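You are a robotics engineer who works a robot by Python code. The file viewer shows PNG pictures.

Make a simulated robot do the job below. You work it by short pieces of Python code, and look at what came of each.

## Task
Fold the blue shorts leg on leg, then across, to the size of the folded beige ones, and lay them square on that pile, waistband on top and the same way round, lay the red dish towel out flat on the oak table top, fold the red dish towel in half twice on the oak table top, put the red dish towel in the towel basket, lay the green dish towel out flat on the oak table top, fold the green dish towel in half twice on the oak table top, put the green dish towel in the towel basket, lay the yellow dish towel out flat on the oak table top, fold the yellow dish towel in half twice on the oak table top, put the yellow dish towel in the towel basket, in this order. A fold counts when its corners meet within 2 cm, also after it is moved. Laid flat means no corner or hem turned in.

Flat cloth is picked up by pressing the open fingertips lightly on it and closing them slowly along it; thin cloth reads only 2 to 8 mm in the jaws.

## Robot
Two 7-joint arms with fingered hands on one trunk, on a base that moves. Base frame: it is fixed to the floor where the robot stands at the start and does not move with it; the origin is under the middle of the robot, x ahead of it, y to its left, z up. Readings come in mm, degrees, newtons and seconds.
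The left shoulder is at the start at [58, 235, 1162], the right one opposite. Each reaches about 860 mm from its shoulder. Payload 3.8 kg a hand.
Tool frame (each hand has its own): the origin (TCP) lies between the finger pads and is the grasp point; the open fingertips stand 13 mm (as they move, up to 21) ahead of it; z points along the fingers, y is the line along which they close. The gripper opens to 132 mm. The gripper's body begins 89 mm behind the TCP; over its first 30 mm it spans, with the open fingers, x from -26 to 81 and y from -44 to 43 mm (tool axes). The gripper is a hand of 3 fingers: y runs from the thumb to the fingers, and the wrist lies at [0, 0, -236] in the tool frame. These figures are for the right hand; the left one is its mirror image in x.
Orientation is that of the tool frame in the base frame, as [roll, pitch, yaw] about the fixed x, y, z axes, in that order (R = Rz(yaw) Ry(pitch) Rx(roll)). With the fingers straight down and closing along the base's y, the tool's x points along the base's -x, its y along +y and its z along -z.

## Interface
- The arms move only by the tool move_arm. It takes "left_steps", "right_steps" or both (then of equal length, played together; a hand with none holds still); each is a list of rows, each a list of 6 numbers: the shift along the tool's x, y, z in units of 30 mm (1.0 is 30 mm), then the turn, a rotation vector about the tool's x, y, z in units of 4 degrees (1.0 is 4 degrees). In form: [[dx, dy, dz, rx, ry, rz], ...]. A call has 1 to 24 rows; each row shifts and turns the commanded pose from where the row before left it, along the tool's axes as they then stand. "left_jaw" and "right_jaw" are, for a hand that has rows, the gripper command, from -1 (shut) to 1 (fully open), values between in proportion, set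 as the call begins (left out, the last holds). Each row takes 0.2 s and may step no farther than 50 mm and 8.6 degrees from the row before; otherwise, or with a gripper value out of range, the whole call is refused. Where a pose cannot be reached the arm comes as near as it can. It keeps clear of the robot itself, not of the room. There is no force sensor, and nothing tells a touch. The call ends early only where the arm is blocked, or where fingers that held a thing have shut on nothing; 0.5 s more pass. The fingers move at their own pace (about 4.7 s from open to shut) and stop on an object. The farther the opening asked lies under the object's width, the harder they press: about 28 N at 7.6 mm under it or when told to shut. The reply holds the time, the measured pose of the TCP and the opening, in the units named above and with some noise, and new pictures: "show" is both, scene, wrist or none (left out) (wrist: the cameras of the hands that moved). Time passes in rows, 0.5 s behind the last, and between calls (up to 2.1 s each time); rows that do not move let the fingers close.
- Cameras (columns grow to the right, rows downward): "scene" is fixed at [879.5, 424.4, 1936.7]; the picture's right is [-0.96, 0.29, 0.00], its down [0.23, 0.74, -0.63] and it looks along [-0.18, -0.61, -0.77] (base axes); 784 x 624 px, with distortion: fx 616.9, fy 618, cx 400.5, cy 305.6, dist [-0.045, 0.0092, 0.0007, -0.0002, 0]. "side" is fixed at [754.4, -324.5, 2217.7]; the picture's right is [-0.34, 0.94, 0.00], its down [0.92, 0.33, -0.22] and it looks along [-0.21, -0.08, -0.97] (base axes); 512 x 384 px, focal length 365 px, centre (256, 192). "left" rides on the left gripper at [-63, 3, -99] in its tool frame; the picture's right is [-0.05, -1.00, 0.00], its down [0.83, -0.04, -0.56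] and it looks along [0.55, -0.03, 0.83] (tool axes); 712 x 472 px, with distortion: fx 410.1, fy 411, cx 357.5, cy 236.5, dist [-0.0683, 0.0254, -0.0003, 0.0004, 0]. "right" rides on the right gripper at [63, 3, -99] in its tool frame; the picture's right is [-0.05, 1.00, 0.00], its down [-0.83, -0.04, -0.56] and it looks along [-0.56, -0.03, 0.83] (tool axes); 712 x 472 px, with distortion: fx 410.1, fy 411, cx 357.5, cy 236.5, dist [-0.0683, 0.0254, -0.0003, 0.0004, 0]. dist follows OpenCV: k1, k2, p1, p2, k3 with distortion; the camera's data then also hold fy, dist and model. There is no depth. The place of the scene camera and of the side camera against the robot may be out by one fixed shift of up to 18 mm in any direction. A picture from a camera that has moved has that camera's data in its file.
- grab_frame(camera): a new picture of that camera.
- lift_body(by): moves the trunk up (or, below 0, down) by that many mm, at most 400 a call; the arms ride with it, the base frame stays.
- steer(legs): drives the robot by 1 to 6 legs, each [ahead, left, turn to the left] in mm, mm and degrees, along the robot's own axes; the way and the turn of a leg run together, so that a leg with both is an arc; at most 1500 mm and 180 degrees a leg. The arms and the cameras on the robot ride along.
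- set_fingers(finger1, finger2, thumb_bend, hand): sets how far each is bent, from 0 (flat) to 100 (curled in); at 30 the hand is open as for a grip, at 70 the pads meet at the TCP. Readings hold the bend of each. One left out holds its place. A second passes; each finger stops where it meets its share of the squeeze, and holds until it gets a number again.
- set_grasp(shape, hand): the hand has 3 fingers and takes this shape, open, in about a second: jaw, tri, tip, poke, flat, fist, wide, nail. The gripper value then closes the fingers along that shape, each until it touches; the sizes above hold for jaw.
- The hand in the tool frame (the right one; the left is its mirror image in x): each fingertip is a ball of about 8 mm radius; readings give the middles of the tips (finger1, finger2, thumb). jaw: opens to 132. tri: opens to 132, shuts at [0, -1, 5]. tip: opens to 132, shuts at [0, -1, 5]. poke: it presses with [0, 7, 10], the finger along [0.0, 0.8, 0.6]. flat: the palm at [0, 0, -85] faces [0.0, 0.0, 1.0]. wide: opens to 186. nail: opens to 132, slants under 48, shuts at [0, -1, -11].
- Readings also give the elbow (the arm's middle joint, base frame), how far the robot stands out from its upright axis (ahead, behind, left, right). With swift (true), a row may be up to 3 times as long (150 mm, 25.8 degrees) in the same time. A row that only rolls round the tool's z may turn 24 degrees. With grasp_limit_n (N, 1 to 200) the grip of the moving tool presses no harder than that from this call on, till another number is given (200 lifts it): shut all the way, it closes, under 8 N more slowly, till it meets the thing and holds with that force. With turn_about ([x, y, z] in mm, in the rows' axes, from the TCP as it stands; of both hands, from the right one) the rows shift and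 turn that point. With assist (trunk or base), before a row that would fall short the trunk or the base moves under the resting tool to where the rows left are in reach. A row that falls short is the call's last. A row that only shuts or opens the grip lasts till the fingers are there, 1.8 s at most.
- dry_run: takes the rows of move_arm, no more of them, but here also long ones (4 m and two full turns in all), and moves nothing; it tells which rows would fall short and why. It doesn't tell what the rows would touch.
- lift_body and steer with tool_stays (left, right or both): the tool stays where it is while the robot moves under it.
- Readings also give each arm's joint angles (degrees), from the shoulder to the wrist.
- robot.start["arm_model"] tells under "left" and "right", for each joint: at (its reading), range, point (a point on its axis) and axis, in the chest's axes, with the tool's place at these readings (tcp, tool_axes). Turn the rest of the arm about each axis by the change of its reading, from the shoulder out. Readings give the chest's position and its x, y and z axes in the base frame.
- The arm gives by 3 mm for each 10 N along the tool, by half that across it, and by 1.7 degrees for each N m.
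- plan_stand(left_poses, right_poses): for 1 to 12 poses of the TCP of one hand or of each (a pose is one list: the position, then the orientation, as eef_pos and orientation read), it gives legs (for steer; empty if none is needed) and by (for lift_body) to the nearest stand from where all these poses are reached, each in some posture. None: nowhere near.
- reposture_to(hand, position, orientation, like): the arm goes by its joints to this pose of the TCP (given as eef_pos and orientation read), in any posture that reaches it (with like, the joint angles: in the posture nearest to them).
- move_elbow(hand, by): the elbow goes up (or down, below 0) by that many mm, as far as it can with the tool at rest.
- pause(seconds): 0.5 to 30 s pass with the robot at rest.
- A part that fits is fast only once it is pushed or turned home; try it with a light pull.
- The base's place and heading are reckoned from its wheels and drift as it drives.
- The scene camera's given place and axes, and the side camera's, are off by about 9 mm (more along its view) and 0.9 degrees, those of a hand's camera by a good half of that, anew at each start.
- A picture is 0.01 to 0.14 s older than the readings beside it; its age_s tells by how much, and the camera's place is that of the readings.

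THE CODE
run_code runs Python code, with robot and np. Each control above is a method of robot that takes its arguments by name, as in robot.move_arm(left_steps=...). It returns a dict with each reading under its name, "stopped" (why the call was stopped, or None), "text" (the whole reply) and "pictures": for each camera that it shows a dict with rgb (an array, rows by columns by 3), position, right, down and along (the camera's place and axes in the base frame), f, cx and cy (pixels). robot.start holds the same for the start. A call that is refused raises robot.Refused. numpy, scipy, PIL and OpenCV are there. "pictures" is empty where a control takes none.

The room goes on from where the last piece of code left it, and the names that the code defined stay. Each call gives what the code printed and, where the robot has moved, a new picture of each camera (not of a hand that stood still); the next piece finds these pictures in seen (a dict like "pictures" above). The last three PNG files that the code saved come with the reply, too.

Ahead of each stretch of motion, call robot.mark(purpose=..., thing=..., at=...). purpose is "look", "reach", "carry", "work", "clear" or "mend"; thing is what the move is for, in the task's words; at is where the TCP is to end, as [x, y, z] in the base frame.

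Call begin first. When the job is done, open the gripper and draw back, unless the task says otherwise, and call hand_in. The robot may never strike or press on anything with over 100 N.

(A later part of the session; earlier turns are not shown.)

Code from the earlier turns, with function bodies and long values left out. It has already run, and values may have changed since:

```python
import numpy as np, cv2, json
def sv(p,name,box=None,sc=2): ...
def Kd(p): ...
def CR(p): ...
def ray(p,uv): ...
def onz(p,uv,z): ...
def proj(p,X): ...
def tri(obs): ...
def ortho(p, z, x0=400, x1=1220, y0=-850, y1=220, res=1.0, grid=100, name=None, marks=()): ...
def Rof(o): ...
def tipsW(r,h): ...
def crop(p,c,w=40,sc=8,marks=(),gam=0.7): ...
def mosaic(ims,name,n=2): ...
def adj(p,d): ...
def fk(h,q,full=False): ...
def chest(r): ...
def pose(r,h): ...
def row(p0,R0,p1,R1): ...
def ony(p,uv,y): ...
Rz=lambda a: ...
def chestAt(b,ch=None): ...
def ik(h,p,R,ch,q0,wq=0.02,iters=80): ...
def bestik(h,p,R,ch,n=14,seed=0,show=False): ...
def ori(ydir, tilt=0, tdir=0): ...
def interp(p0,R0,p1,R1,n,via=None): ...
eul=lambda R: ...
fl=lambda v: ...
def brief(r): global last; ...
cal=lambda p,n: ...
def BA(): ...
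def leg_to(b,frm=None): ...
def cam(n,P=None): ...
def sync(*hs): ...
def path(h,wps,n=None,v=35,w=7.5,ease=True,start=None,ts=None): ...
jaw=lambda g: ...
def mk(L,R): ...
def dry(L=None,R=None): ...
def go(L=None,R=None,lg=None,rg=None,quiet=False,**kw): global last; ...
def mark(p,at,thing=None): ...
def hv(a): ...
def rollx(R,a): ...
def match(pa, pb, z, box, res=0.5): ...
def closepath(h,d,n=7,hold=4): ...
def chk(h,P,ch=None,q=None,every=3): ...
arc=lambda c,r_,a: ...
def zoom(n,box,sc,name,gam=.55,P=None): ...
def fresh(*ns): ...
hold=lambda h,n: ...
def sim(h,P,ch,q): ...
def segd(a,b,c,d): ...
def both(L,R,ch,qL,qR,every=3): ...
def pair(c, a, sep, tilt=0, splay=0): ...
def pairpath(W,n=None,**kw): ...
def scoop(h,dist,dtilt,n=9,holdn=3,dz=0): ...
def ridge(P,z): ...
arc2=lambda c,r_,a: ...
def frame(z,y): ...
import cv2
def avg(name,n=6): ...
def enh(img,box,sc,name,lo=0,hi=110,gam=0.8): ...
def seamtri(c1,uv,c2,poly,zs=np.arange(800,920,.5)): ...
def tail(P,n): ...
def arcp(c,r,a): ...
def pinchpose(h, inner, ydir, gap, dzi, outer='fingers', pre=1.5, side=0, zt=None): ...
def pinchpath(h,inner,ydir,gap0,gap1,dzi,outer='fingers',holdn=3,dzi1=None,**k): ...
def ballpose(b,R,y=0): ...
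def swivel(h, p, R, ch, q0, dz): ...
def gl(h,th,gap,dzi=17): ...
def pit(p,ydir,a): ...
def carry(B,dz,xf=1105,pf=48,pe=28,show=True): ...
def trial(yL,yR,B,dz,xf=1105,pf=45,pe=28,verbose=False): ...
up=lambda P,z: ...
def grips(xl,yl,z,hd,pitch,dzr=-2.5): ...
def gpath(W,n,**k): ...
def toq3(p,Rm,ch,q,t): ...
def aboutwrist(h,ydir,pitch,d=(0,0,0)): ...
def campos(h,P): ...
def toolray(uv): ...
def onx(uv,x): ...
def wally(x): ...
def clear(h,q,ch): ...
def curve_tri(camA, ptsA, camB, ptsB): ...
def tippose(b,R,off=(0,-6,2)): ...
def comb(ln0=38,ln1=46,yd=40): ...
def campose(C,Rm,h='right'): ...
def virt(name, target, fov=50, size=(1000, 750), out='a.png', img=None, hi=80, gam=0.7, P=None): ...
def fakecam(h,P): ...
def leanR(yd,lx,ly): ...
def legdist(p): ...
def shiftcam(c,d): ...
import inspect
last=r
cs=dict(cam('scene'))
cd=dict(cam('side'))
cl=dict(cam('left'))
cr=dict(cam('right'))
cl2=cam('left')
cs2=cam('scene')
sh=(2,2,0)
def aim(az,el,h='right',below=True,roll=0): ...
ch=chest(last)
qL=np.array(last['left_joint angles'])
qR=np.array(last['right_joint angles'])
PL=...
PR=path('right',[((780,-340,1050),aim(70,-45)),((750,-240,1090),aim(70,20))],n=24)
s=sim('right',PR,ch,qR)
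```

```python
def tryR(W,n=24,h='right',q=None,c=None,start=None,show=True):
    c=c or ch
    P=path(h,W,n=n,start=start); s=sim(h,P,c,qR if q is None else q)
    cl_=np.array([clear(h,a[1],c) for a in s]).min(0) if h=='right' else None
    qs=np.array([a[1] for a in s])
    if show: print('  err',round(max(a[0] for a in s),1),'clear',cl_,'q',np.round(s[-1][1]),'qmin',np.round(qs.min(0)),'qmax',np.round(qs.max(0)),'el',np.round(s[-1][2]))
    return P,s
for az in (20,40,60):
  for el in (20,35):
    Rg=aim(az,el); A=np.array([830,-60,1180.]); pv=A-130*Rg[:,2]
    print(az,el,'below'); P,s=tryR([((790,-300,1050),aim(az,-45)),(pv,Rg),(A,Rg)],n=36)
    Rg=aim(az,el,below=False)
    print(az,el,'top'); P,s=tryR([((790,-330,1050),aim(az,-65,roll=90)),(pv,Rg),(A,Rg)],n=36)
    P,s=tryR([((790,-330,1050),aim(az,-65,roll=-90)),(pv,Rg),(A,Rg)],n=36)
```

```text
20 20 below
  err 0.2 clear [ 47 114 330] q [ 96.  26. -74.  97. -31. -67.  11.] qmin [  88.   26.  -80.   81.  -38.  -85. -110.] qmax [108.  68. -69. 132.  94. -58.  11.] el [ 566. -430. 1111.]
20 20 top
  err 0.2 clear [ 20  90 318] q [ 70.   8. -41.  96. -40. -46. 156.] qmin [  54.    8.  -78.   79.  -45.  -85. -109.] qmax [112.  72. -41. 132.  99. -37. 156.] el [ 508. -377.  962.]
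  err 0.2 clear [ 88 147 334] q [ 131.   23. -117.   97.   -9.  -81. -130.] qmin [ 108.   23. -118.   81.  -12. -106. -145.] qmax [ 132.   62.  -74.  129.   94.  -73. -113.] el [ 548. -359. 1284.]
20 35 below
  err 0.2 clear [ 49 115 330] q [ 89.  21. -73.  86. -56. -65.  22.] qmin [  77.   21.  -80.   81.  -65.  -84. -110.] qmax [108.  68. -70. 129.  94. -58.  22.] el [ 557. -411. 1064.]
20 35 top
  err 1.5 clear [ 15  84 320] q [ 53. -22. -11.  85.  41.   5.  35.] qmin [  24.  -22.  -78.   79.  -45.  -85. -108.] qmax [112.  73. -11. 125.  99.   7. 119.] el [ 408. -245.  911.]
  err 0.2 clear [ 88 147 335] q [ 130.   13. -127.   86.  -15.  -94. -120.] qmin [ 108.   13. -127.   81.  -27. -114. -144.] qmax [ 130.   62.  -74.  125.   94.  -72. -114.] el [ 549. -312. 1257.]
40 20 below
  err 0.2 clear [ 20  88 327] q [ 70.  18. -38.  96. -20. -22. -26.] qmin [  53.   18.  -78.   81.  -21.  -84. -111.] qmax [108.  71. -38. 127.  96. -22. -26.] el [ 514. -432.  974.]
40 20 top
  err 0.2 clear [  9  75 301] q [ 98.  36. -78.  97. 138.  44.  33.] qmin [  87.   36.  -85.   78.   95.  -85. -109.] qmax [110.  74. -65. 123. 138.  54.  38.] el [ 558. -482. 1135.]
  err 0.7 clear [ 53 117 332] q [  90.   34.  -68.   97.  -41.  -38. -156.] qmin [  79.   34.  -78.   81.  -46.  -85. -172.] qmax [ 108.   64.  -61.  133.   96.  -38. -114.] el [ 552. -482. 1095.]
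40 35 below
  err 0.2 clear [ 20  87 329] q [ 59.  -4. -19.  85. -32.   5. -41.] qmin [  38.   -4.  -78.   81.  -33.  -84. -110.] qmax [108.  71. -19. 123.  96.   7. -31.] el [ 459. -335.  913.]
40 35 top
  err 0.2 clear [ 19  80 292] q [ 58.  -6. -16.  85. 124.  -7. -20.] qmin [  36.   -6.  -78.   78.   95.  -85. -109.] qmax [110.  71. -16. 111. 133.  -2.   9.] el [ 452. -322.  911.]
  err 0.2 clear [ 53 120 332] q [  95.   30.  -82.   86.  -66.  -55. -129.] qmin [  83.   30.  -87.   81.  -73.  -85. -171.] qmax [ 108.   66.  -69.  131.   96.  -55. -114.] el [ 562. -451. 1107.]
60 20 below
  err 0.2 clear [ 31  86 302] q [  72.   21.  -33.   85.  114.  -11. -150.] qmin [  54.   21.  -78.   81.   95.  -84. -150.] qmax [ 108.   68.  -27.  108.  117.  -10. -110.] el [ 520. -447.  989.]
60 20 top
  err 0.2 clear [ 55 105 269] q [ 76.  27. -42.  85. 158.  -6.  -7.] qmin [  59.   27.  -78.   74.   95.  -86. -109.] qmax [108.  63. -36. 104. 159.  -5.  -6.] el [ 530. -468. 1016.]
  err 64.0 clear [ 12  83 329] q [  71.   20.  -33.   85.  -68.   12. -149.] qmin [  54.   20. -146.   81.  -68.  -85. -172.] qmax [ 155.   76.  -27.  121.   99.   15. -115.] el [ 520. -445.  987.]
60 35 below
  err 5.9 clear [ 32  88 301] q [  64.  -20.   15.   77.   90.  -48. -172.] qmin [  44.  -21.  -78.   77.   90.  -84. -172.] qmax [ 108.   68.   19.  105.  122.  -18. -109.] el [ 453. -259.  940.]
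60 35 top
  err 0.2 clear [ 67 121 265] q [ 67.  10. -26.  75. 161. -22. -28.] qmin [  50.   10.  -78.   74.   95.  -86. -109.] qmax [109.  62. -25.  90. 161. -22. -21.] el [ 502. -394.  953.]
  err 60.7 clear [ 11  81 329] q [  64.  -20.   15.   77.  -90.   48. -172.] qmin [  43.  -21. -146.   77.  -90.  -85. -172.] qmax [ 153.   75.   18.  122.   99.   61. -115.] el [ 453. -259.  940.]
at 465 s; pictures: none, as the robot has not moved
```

```python
PL=path('left',[((760,-35,1270),ori(113,48,0)),((790,-30,1300),ori(47,52,0)),((820,-25,1325),ori(-20,55,0))],n=26,ease=False)
chk('left',PL,every=8)
PR,s=tryR([((770,-320,1050),aim(28,-45)),((705,-185,1095),aim(28,15))],n=26)
both(PL,PR,ch,qL,qR,5)
dry(PL[:24],PR[:24])
```

```text
left 7 0 [ 758.  -35. 1268.] [ 132.   70.  -70.  110. -100.   94.   12.] el [ 518.  241. 1333.]
   left 15 0 [ 786.  -31. 1296.] [ 135.   70.  -73.  104. -102.   91.  -54.] el [ 514.  236. 1342.]
   left 23 0 [ 813.  -26. 1320.] [ 138.   69.  -78.   99. -104.   86. -119.] el [ 511.  230. 1352.]
   left 25 0 [ 820.  -25. 1325.] [ 139.   69.  -79.   97. -104.   85. -136.] el [ 511.  229. 1353.]
  err 0.2 clear [  8  79 325] q [ 60.  47. -59. 133. -39. -55.  -4.] qmin [  60.   47.  -78.   81.  -39.  -84. -110.] qmax [108.  75. -58. 136.  95. -47.  -4.] el [ 451. -583.  989.]
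0 L 0 [ 733.  -39. 1243.] [130.  70. -67. 115. -98.  96.  70.] R 0 [ 794. -423. 1012.] [ 108.   61.  -78.   81.   94.  -84. -110.] elR [ 499. -583. 1227.] d 382
5 L 0 [ 751.  -37. 1261.] [132.  70. -69. 111. -99.  95.  29.] R 0 [ 786. -376. 1030.] [104.  69. -73.  97.  93. -69. -87.] elR [ 469. -617. 1223.] d 389
10 L 0 [ 768.  -34. 1278.] [ 133.   70.  -71.  108. -101.   93.  -13.] R 0 [ 773. -329. 1047.] [100.  74. -71. 113.  78. -54. -56.] elR [ 447. -638. 1216.] d 392
15 L 0 [ 786.  -31. 1296.] [ 135.   70.  -73.  104. -102.   91.  -54.] R 0 [ 755. -280. 1064.] [ 90.  73. -65. 129.  40. -48. -25.] elR [ 441. -649. 1178.] d 418
20 L 0 [ 803.  -28. 1311.] [ 137.   69.  -76.  101. -103.   88.  -95.] R 0 [ 731. -231. 1080.] [ 72.  62. -59. 136.  -3. -55.  -9.] elR [ 453. -631. 1085.] d 437
25 L 0 [ 820.  -25. 1325.] [ 139.   69.  -79.   97. -104.   85. -136.] R 0 [ 705. -185. 1095.] [ 60.  47. -59. 133. -39. -55.  -4.] elR [ 451. -583.  989.] d 407
every row is in reach
at 465 s; pictures: scene, side
```

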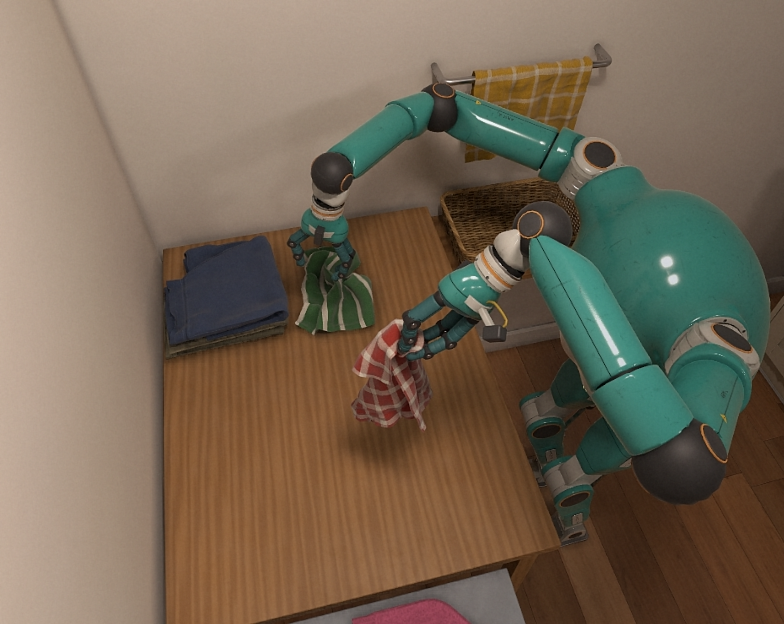

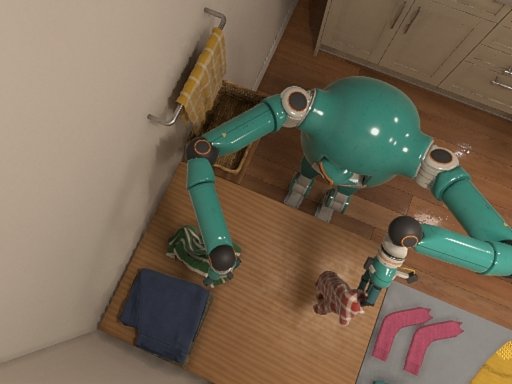

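```python
S2=(290,-95,0)
mark('carry',(793,58,1240))
r=robot.steer(legs=[leg_to(S2)]); last=r; sync(); brief(r)
ch=chest(last); qL=np.array(last['left_joint angles']); qR=np.array(last['right_joint angles'])
pL=np.array(last['left_eef_pos'])
PL=path('left',[(pL*2/3+np.array((890,20,1325))/3,ori(117,48,3)),(pL/3+np.array((890,20,1325))*2/3,ori(50,52,2)),((890,20,1325),ori(-17,55,0))],n=26,ease=False)
PR,s=tryR([((860,-240,1050),aim(33,-45)),((790,-140,1095),aim(33,15))],n=26)
both(PL,PR,ch,qL,qR,5)
```

```text
t 466.3 stopped None base [284.8, -95.8, -0.1] chest [298.3, -97.8, 1147.7] trunk [-443.0, 39.0]
  left [789.3, 59.1, 1240.6] [-135.0, 0.1, -84.5] gap 0.0 q [130.  70. -67. 116. -97.  97.  78.] el [ 556.  322. 1325.]
  right [890.4, -320.2, 1010.6] [-170.7, 3.6, -114.4] gap 60.1 q [ 108.   60.  -78.   80.   94.  -85. -112.] el [ 613. -499. 1226.]
  err 0.2 clear [ 96 137 413] q [ 52.  53. -49. 134. -38. -46.  -2.] qmin [  52.   53.  -78.   81.  -38.  -84. -110.] qmax [108.  79. -49. 136.  95. -42.  -2.] el [ 522. -550.  987.]
0 L 0 [ 793.   58. 1244.] [130.  70. -67. 115. -98.  96.  70.] R 0 [ 890. -317. 1012.] [ 108.   61.  -78.   81.   95.  -84. -110.] elR [ 610. -504. 1226.] d 381
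5 L 0 [ 812.   50. 1260.] [ 132.   68.  -69.  111. -100.   94.   30.] R 0 [ 879. -282. 1030.] [104.  70. -73.  96.  93. -69. -89.] elR [ 580. -545. 1222.] d 386
10 L 0 [ 831.   43. 1276.] [ 133.   67.  -71.  106. -101.   92.  -11.] R 0 [ 863. -247. 1047.] [ 99.  76. -70. 112.  80. -53. -60.] elR [ 552. -573. 1216.] d 389
15 L 0 [ 851.   35. 1292.] [ 135.   65.  -74.  102. -103.   89.  -52.] R 0 [ 844. -211. 1064.] [ 87.  79. -64. 128.  43. -42. -28.] elR [ 535. -593. 1184.] d 415
20 L 0 [ 870.   28. 1309.] [ 137.   63.  -76.   98. -103.   85.  -92.] R 0 [ 818. -174. 1080.] [ 66.  70. -53. 136.  -1. -47.  -8.] elR [ 535. -588. 1093.] d 438
25 L 0 [ 890.   20. 1325.] [ 139.   61.  -79.   92. -103.   82. -133.] R 0 [ 790. -140. 1095.] [ 52.  53. -49. 134. -38. -46.  -2.] elR [ 522. -550.  987.] d 410
at 466 s; pictures: scene, right, left, side
```

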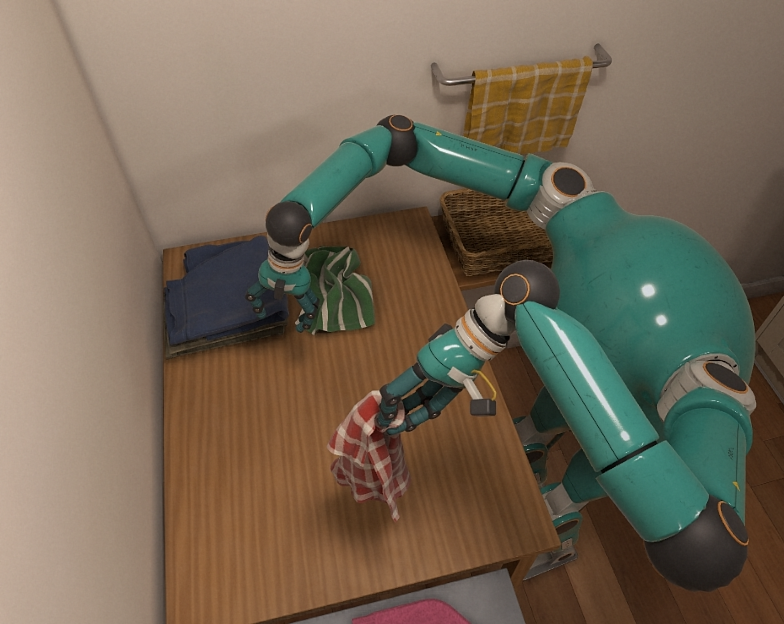

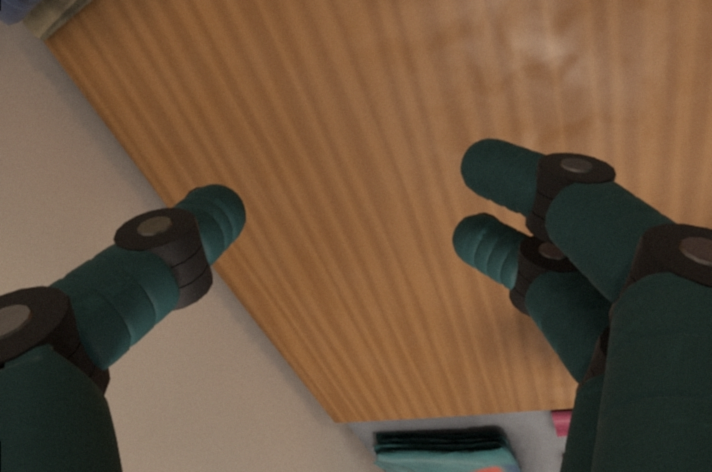

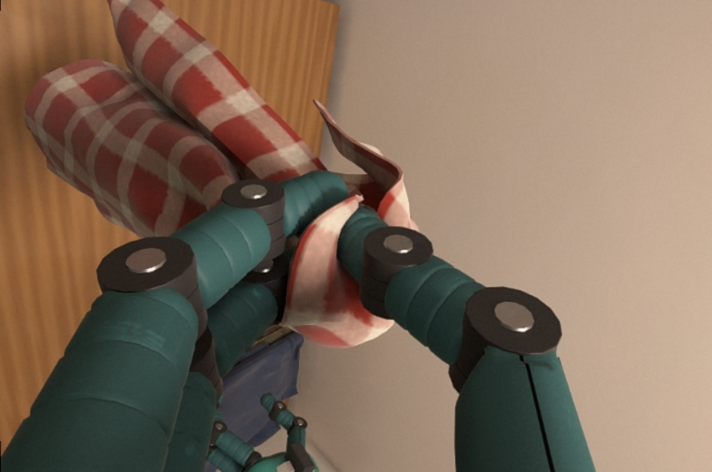

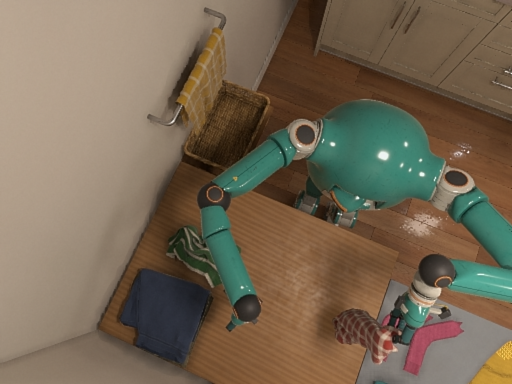

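```python
PL=path('left',[(pL*2/3+np.array((890,20,1325))/3,ori(120,48,3)),(pL/3+np.array((890,20,1325))*2/3,ori(54,52,2)),((890,20,1325),ori(-12,55,0))],n=24,ease=False)
PR,s=tryR([((860,-240,1050),aim(33,-45)),((790,-140,1095),aim(33,15))],n=24)
mark('reach',(790,-140,1095))
r=go(PL,PR,rg=44)
fresh('left','right','scene','side')
```

```text
err 0.2 clear [ 95 137 413] q [ 52.  54. -49. 134. -38. -46.  -2.] qmin [  52.   54.  -78.   81.  -38.  -84. -110.] qmax [108.  79. -49. 136.  95. -42.  -2.] el [ 522. -550.  987.]
t 471.9 stopped None base [284.9, -95.7, -0.1] chest [299.0, -97.4, 1147.5] trunk [-443.0, 39.0]
  left [891.2, 20.7, 1325.1] [125.7, -10.0, 83.1] gap 0.0 q [ 139.   61.  -78.   92. -104.   82. -129.] el [ 568.  269. 1359.]
  right [790.4, -139.3, 1094.6] [0.0, 74.9, 33.0] gap 43.3 q [ 51.  53. -49. 134. -38. -46.  -2.] el [ 522. -549.  985.]
  err left [1.2 0.7 0.1] [0.2 0.1 0.1] gap 0.0 tipz [1322.9 1327.3 1319.1]
  err right [ 0.4  0.7 -0.4] [ 0.1 -0.1 -0. ] gap 43.3 tipz [1084.3 1107.2 1095.5]
at 472 s; pictures: scene, right, left, side
```

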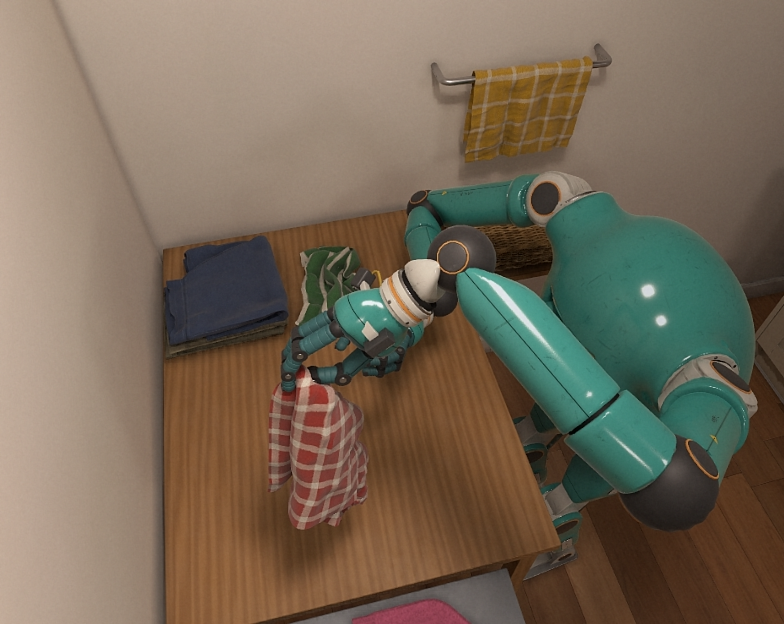

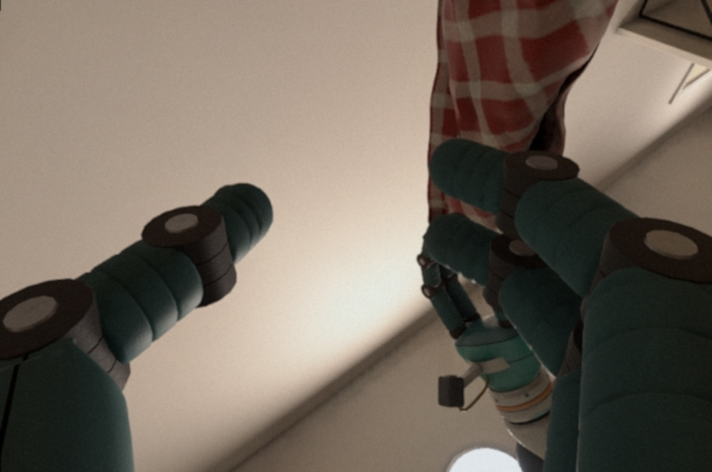

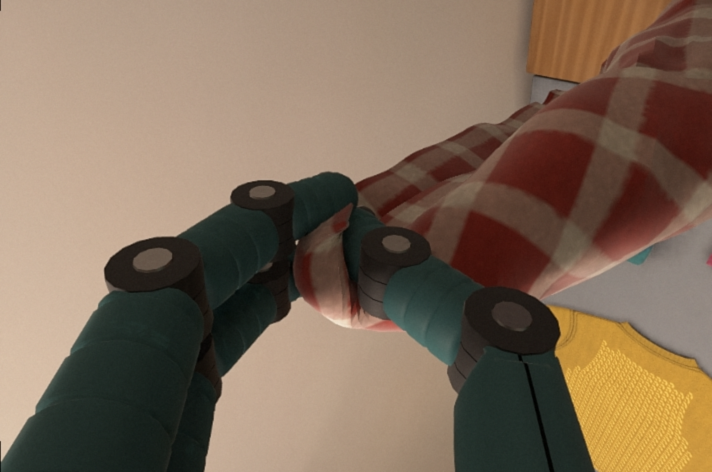

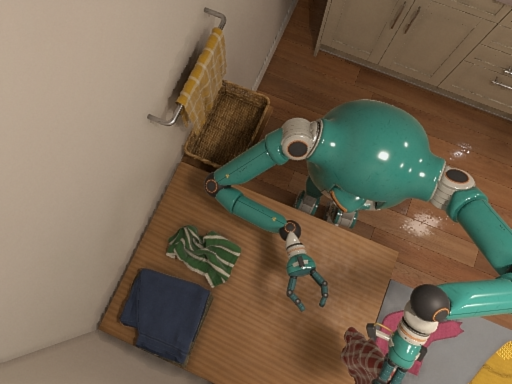

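```python
def snap(n=3,cams=('left','right','scene','side')):
    fresh(*cams); D={}
    for c in cams:
        d=dict(cam(c)); d['rgb']=avg(c,n); D[c]=d
    return D
V=snap()
enh(V['scene']['rgb'],(250,350,390,540),5.2,'a.png',5,200,0.8)
enh(V['side']['rgb'],(330,310,410,384),11,'b.png',5,220,0.8)
enh(V['right']['rgb'],(380,0,660,300),3.2,'c.png',0,120,0.7)
```

```text
at 475 s; pictures: a.png, b.png, c.png
```

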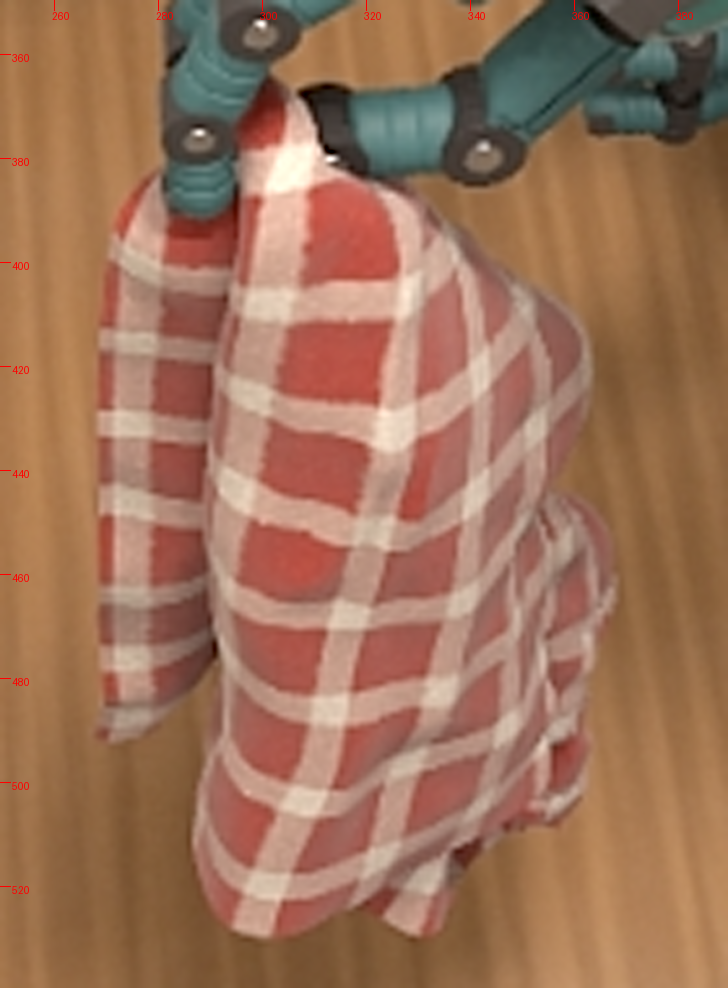

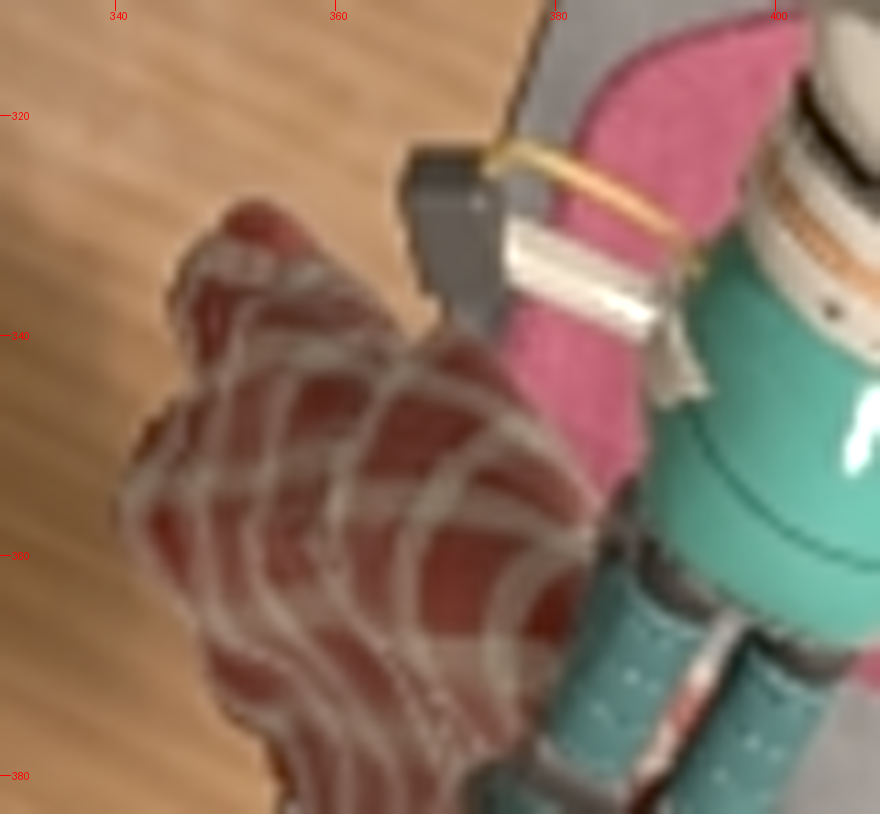

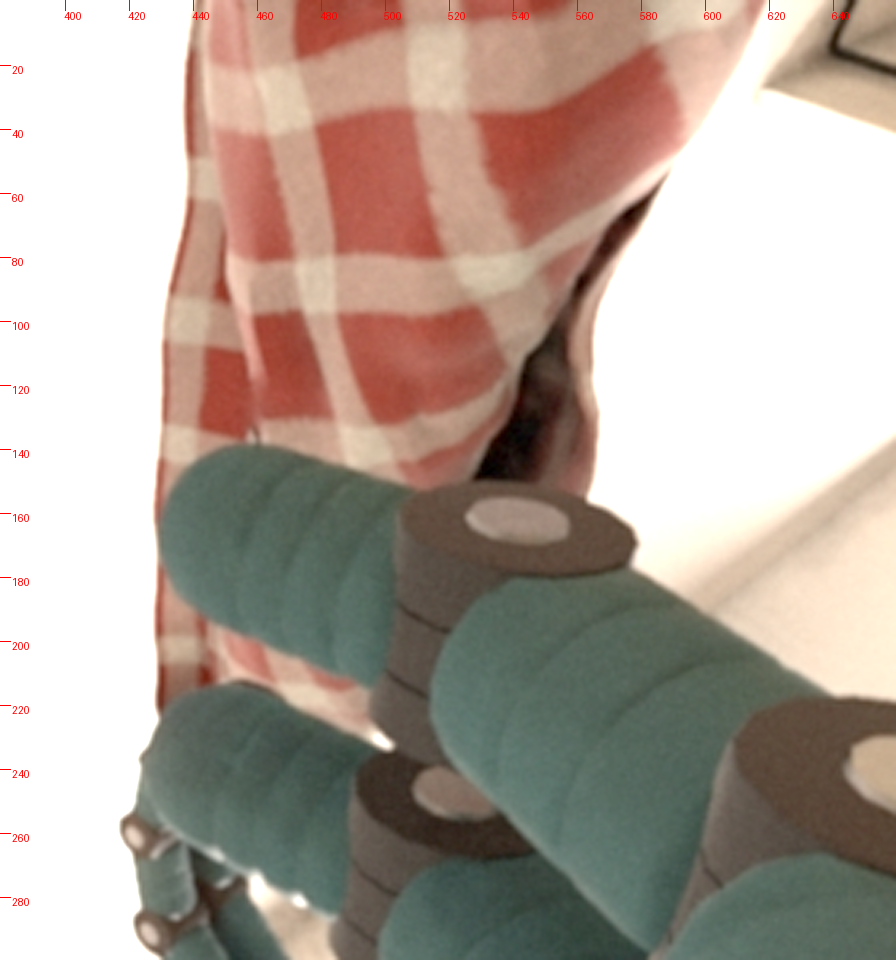

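```python
ch=chest(last); qL=np.array(last['left_joint angles']); qR=np.array(last['right_joint angles'])
cs=V['scene']; cr=V['right']; cl=V['left']
for us in ((272,414),(272,431),(272,446),(272,464),(272,476)):
    print(us,[ (np.round(tri([(cs,us),(cr,ur)])[0]),round(tri([(cs,us),(cr,ur)])[1][0],1)) for ur in ((437,55),(436,100),(434,137),(432,205))])
for z in (1270,1300):
  for tilt,td in ((10,-45),(20,-45),(20,0),(25,-70)):
    print(z,tilt,td); tryR([((880,-10,z),ori(-12,tilt,td))],n=10,h='left',q=qL)
```

```text
(272, 414) [(array([ 919.,  -18., 1141.]), 21.9), (array([ 921.,   -4., 1175.]), 15.0), (array([ 922.,    8., 1208.]), 7.7), (array([ 922.,   33., 1282.]), 9.4)]
(272, 431) [(array([ 927.,    1., 1143.]), 12.6), (array([ 928.,   13., 1178.]), 5.7), (array([ 929.,   25., 1212.]), 1.6), (array([ 927.,   48., 1288.]), 18.5)]
(272, 446) [(array([ 934.,   16., 1146.]), 4.6), (array([ 935.,   29., 1182.]), 2.2), (array([ 935.,   40., 1217.]), 9.5), (array([ 932.,   62., 1295.]), 26.2)]
(272, 464) [(array([ 943.,   35., 1150.]), 4.6), (array([ 943.,   47., 1188.]), 11.4), (array([ 942.,   57., 1224.]), 18.6), (array([ 939.,   79., 1304.]), 35.0)]
(272, 476) [(array([ 948.,   48., 1153.]), 10.5), (array([ 948.,   59., 1192.]), 17.3), (array([ 947.,   69., 1229.]), 24.5), (array([ 943.,   90., 1311.]), 40.7)]
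1270 10 -45
  err 0.2 clear None q [ 138.   31.  -79.   24.  -72.  110. -164.] qmin [ 138.   31.  -79.   24. -101.   83. -164.] qmax [ 139.   60.  -76.   90.  -72.  110. -130.] el [ 612.  109. 1347.]
1270 20 -45
  err 0.2 clear None q [ 134.   45.  -73.   51.  -71.   99. -151.] qmin [ 134.   45.  -78.   51. -101.   83. -151.] qmax [ 139.   60.  -73.   91.  -71.   99. -130.] el [ 611.  194. 1340.]
1270 20 0
  err 0.2 clear None q [ 138.   42.  -78.   55.  -80.  101. -148.] qmin [ 138.   42.  -78.   55. -102.   83. -148.] qmax [ 139.   60.  -77.   91.  -80.  101. -130.] el [ 605.  172. 1355.]
1270 25 -70
  err 0.2 clear None q [ 131.   46.  -70.   45.  -65.  100. -154.] qmin [ 131.   46.  -77.   45. -101.   82. -154.] qmax [ 138.   61.  -70.   90.  -65.  100. -130.] el [ 618.  198. 1328.]
1300 10 -45
  err 8.8 clear None q [ 142.   26.  -81.   11.  -73.  113. -170.] qmin [ 139.   26.  -81.   11. -101.   83. -171.] qmax [ 142.   60.  -76.   90.  -73.  113. -130.] el [ 600.   76. 1357.]
1300 20 -45
  err 0.2 clear None q [ 138.   41.  -73.   40.  -71.  103. -155.] qmin [ 137.   41.  -77.   40. -101.   83. -155.] qmax [ 139.   60.  -73.   90.  -71.  103. -130.] el [ 606.  167. 1355.]
1300 20 0
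  err 0.2 clear None q [ 141.   39.  -79.   45.  -80.  104. -153.] qmin [ 139.   39.  -79.   45. -102.   83. -153.] qmax [ 141.   60.  -77.   90.  -80.  104. -130.] el [ 599.  149. 1367.]
1300 25 -70
  err 0.2 clear None q [ 135.   40.  -70.   32.  -65.  105. -159.] qmin [ 135.   40.  -77.   32. -101.   83. -159.] qmax [ 139.   61.  -70.   90.  -65.  105. -130.] el [ 613.  165. 1345.]
at 475 s; pictures: none, as the robot has not moved
```

```python
PL,s=tryR([((865,5,1300),ori(-12,16,-30))],n=9,h='left',q=qL)
PR,s=tryR([((790,-150,1060),aim(40,10))],n=9)
mark('reach',(790,-150,1060))
r=go(PL,PR)
V=snap()
enh(V['scene']['rgb'],(250,330,420,540),4.8,'a.png',5,200,0.8)
virt('right',(865,0,1100),70,img=V['right']['rgb'],out='b.png',hi=140)
```

```text
err 0.2 clear None q [ 139.   43.  -76.   45.  -72.  106. -154.] qmin [ 139.   43.  -78.   45. -101.   83. -154.] qmax [ 139.   60.  -75.   90.  -72.  106. -130.] el [ 599.  174. 1362.]
  err 0.2 clear [188 154 443] q [ 48.  60. -48. 132. -37. -33.   4.] qmin [ 48.  54. -49. 132. -38. -45.  -2.] qmax [ 51.  60. -48. 134. -37. -33.   4.] el [ 501. -577. 1002.]
t 477.4 stopped None base [284.9, -95.7, -0.1] chest [299.0, -97.2, 1147.5] trunk [-443.0, 39.0]
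  left [864.9, 5.8, 1299.5] [164.6, 4.8, 77.3] gap 0.0 q [ 138.   43.  -74.   45.  -74.  107. -153.] el [ 602.  175. 1359.]
  right [790.2, -148.8, 1059.6] [-0.4, 79.9, 39.4] gap 43.3 q [ 48.  59. -48. 132. -37. -33.   4.] el [ 501. -575.  999.]
  err left [-0.1  0.8 -0.5] [ 0.1 -0.2 -0. ] gap 0.0 tipz [1296.6 1294.2 1295.6]
  err right [ 0.2  1.2 -0.4] [ 0.  -0.1 -0.2] gap 43.3 tipz [1048.5 1072.  1060.2]
at 479 s; pictures: scene, right, left, side, a.png, b.png
```

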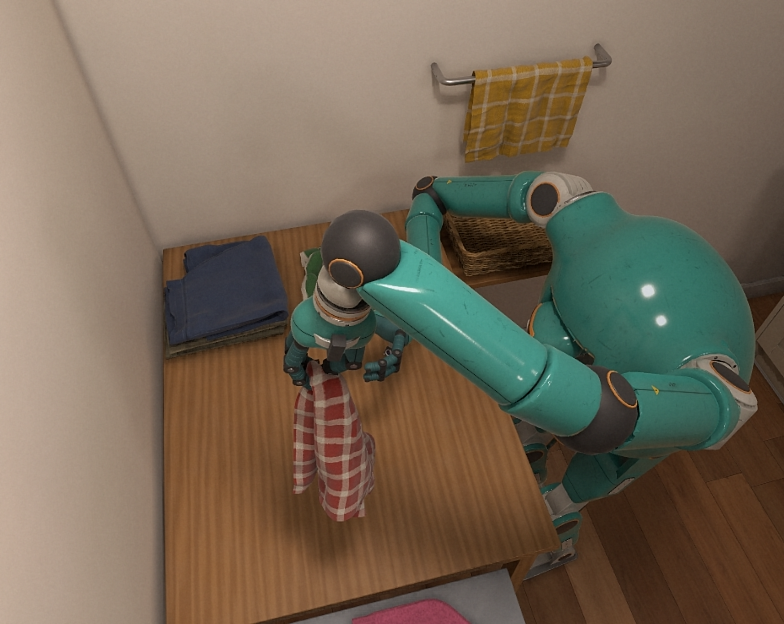

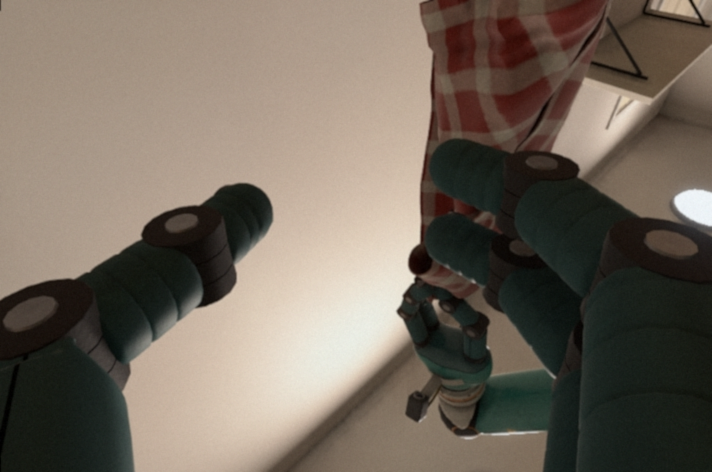

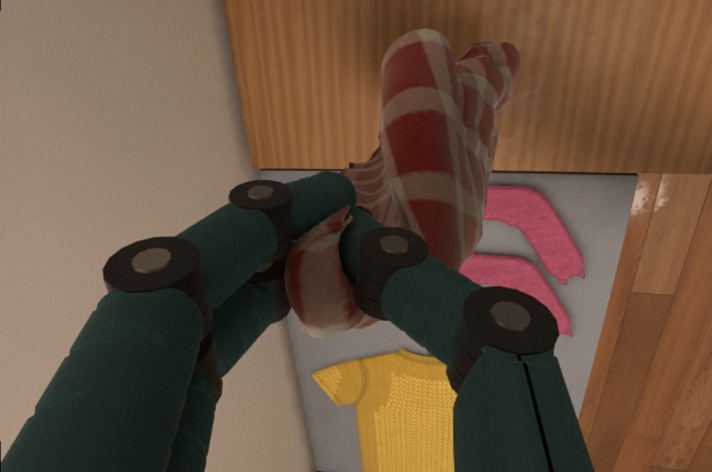

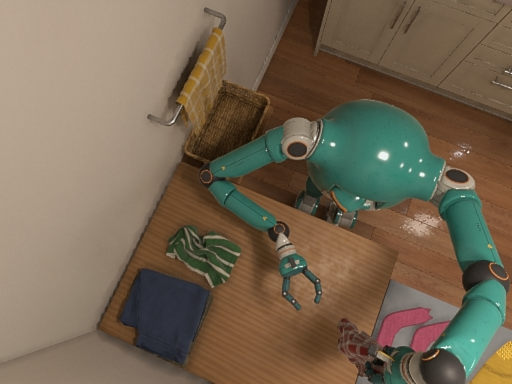

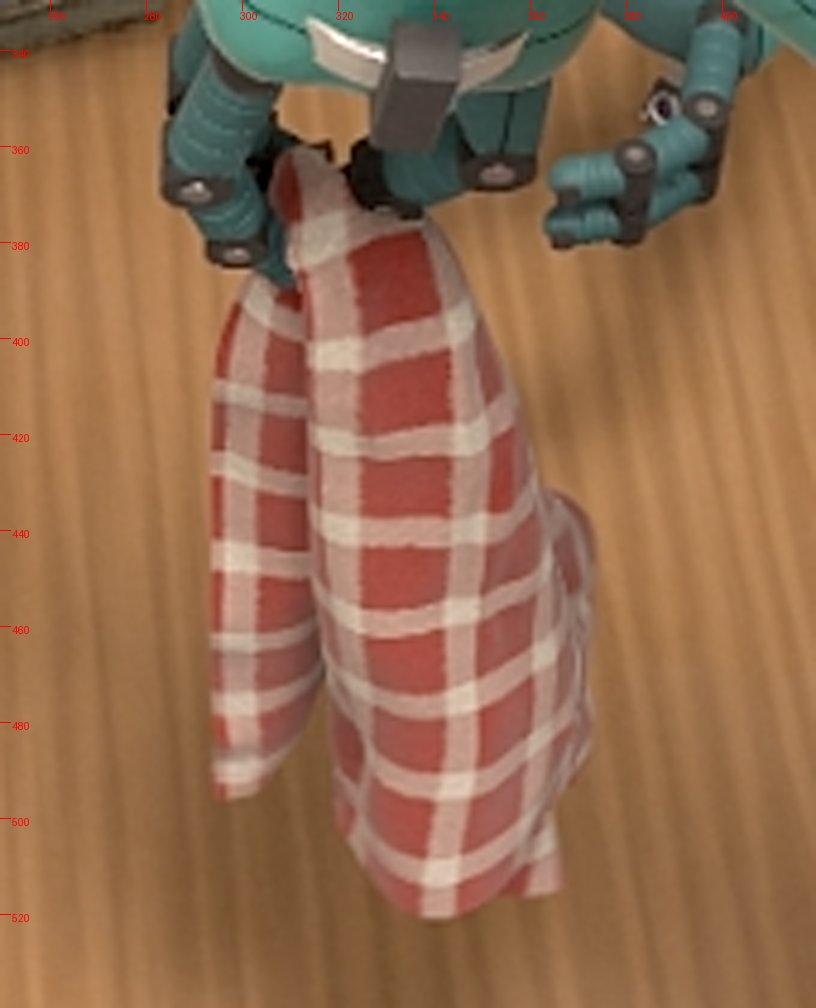

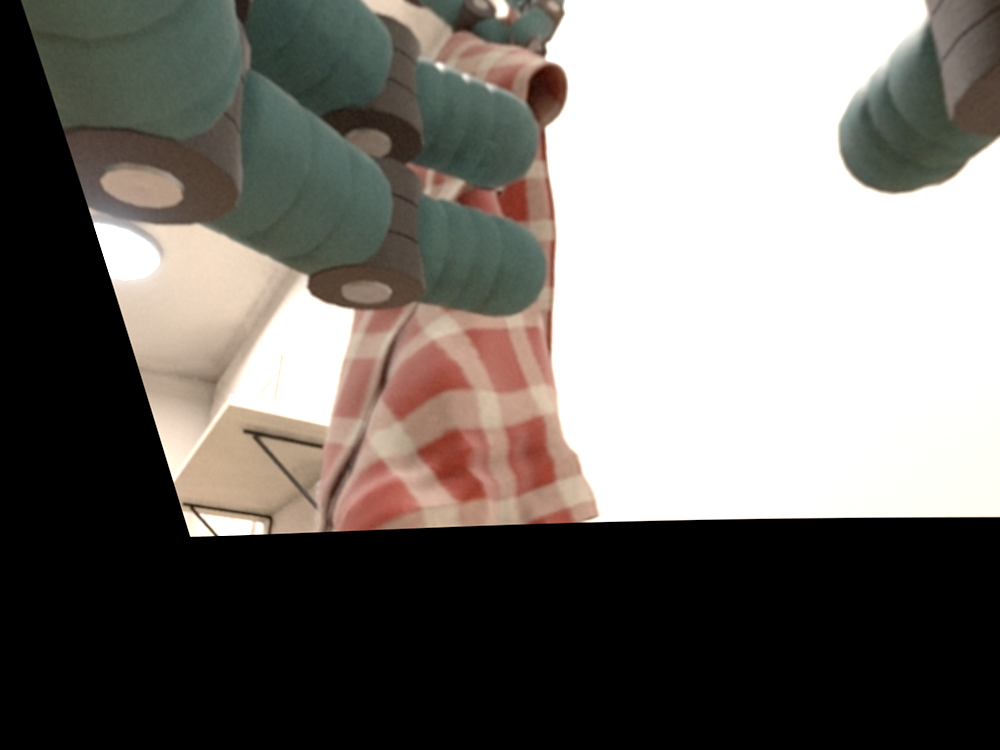

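```python
cs=V['scene']; cr=V['right']; cl=V['left']; cd=V['side']
print(tri([(cs,(294,495.5)),(cr,(419,3))]))
print(tri([(cs,(366,514.5)),(cr,(419,3))]))
def ray(c,uv,ds):
    p0=np.array(c['position'],float); p1=onz(c,uv,p0[2]-100)
    d=(p1-p0); d/=np.linalg.norm(d)
    if d@np.array(c['along'])<0: d=-d
    return [p0+d*t for t in ds]
for p in ray(cr,(419,3),(150,180,210,240,270,300,330)): print(np.round(p),np.round(proj(cs,p)),np.round(proj(cl,p)),np.round(proj(cd,p)))
enh(cl['rgb'],(300,0,560,280),3.6,'a.png',0,140,0.7)
enh(cr['rgb'],(380,0,660,320),3.2,'c.png',0,110,0.7)
enh(cd['rgb'],(320,305,400,384),11,'b.png',5,220,0.8)
```

```text
(array([ 932.1,   41.6, 1059.1]), [12.016241523219962, 12.01624152321982])
(array([ 871.8,   51. , 1040. ]), [63.23511008293014, 63.235110082930454])
Traceback (most recent call last):
  File "code268", line 9, in <module>
    for p in ray(cr,(419,3),(150,180,210,240,270,300,330)): print(np.round(p),np.round(proj(cs,p)),np.round(proj(cl,p)),np.round(proj(cd,p)))
             ~~~^^^^^^^^^^^^^^^^^^^^^^^^^^^^^^^^^^^^^^^^^^
  File "code268", line 5, in ray
    p0=np.array(c['position'],float); p1=onz(c,uv,p0[2]-100)
                                         ~~~^^^^^^^^^^^^^^^^
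  File "code2", line 12, in onz
    v=ray(p,uv); o=np.array(p['position'],float); t=(z-o[2])/v[:,2]; r=o+v*t[:,None]
TypeError: ray() missing 1 required positional argument: 'ds'
at 479 s; pictures: none, as the robot has not moved
```

```python
def ray(p,uv):
    K,d=Kd(p); n=cv2.undistortPoints(np.array(uv,float).reshape(-1,1,2),K,d).reshape(-1,2)
    v=np.c_[n,np.ones(len(n))]@CR(p); return v/np.linalg.norm(v,axis=1)[:,None]
def along(c,uv,ds): return [np.array(c['position'],float)+ray(c,uv)[0]*t for t in ds]
for p in along(cr,(419,3),(150,180,210,240,270,300,330)): print(np.round(p),np.round(proj(cs,p)),np.round(proj(cl,p)),np.round(proj(cd,p)))
enh(cl['rgb'],(300,0,560,280),3.6,'a.png',0,140,0.7)
enh(cr['rgb'],(380,0,660,320),3.2,'c.png',0,110,0.7)
enh(cd['rgb'],(320,305,400,384),11,'b.png',5,220,0.8)
import types
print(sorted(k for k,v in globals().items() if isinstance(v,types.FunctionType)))
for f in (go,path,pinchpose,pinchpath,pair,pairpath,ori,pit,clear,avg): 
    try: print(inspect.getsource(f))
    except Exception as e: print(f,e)
```

```text
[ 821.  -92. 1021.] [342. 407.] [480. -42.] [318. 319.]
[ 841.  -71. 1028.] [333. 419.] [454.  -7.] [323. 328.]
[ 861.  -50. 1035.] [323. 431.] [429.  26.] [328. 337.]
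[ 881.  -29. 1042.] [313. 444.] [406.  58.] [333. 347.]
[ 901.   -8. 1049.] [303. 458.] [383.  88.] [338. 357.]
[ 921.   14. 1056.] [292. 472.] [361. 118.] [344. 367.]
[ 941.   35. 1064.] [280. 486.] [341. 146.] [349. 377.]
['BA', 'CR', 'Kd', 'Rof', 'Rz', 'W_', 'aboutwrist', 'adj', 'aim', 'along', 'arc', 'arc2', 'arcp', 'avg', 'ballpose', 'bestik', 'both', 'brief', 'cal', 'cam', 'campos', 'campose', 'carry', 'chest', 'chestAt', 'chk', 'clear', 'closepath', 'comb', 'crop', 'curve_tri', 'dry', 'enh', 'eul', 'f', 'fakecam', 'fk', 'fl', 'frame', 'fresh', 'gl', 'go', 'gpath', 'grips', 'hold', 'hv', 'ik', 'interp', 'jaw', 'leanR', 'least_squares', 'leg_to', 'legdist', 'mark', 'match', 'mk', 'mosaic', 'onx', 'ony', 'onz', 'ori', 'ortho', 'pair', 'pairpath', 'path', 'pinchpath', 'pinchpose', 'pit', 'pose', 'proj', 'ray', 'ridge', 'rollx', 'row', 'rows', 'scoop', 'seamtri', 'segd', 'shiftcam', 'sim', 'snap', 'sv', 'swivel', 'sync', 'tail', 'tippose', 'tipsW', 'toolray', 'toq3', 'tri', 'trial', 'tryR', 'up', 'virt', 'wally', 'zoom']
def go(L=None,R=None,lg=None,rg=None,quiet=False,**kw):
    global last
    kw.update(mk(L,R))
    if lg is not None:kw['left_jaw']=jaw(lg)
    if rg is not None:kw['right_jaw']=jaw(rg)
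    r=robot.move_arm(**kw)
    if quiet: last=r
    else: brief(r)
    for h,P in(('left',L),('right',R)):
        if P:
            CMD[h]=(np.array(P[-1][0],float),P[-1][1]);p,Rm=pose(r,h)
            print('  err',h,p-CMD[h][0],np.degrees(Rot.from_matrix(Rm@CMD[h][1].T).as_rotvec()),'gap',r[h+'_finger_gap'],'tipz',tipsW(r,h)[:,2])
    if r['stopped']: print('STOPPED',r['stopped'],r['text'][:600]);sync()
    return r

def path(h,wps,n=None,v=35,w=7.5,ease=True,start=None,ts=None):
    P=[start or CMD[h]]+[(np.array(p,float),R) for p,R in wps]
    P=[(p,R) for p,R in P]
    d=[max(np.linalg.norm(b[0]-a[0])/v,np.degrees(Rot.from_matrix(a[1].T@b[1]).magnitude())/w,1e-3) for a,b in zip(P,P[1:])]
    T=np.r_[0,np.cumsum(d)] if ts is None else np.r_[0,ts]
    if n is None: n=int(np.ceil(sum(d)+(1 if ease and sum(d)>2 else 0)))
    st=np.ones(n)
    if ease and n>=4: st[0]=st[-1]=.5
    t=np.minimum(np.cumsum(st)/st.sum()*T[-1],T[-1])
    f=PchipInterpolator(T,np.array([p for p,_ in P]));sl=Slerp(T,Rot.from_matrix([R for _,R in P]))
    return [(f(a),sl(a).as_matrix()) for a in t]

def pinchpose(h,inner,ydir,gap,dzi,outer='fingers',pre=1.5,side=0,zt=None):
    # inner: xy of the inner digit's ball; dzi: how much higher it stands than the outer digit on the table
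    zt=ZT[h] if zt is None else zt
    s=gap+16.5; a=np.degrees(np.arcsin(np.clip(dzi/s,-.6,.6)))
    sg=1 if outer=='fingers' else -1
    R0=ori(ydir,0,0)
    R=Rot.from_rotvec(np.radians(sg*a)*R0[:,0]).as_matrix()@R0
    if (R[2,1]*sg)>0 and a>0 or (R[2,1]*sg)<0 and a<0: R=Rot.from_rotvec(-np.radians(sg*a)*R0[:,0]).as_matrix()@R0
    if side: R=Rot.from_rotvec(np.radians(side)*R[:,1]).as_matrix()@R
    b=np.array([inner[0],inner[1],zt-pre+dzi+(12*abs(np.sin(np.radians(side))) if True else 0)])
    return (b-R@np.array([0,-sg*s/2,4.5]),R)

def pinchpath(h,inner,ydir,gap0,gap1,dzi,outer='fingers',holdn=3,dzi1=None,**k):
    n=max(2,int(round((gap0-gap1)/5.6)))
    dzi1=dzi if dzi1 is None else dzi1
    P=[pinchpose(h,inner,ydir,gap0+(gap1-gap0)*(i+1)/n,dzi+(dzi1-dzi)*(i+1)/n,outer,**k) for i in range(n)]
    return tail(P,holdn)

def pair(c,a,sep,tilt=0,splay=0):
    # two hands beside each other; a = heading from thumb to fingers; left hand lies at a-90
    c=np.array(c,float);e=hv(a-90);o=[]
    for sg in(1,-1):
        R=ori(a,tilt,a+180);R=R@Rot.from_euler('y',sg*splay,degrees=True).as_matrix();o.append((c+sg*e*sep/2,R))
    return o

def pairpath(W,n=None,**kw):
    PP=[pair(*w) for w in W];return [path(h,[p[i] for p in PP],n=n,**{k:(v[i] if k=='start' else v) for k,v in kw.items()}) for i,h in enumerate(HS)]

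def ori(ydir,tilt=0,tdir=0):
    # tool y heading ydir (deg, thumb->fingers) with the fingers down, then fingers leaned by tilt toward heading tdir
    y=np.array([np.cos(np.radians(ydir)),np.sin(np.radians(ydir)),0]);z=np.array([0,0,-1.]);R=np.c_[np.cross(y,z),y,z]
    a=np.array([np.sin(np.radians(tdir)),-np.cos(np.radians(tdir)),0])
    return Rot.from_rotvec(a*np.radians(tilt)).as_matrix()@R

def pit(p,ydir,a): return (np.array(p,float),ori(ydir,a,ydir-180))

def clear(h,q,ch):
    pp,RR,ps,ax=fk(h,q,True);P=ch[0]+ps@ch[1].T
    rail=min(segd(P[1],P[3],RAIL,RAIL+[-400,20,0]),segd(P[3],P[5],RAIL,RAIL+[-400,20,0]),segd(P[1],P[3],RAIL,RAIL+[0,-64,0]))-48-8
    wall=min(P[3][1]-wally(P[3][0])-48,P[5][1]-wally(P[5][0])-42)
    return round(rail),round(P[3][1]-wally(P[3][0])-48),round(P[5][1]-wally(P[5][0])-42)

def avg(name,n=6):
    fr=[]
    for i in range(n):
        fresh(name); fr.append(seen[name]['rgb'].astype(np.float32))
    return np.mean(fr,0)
at 479 s; pictures: a.png, c.png, b.png
```

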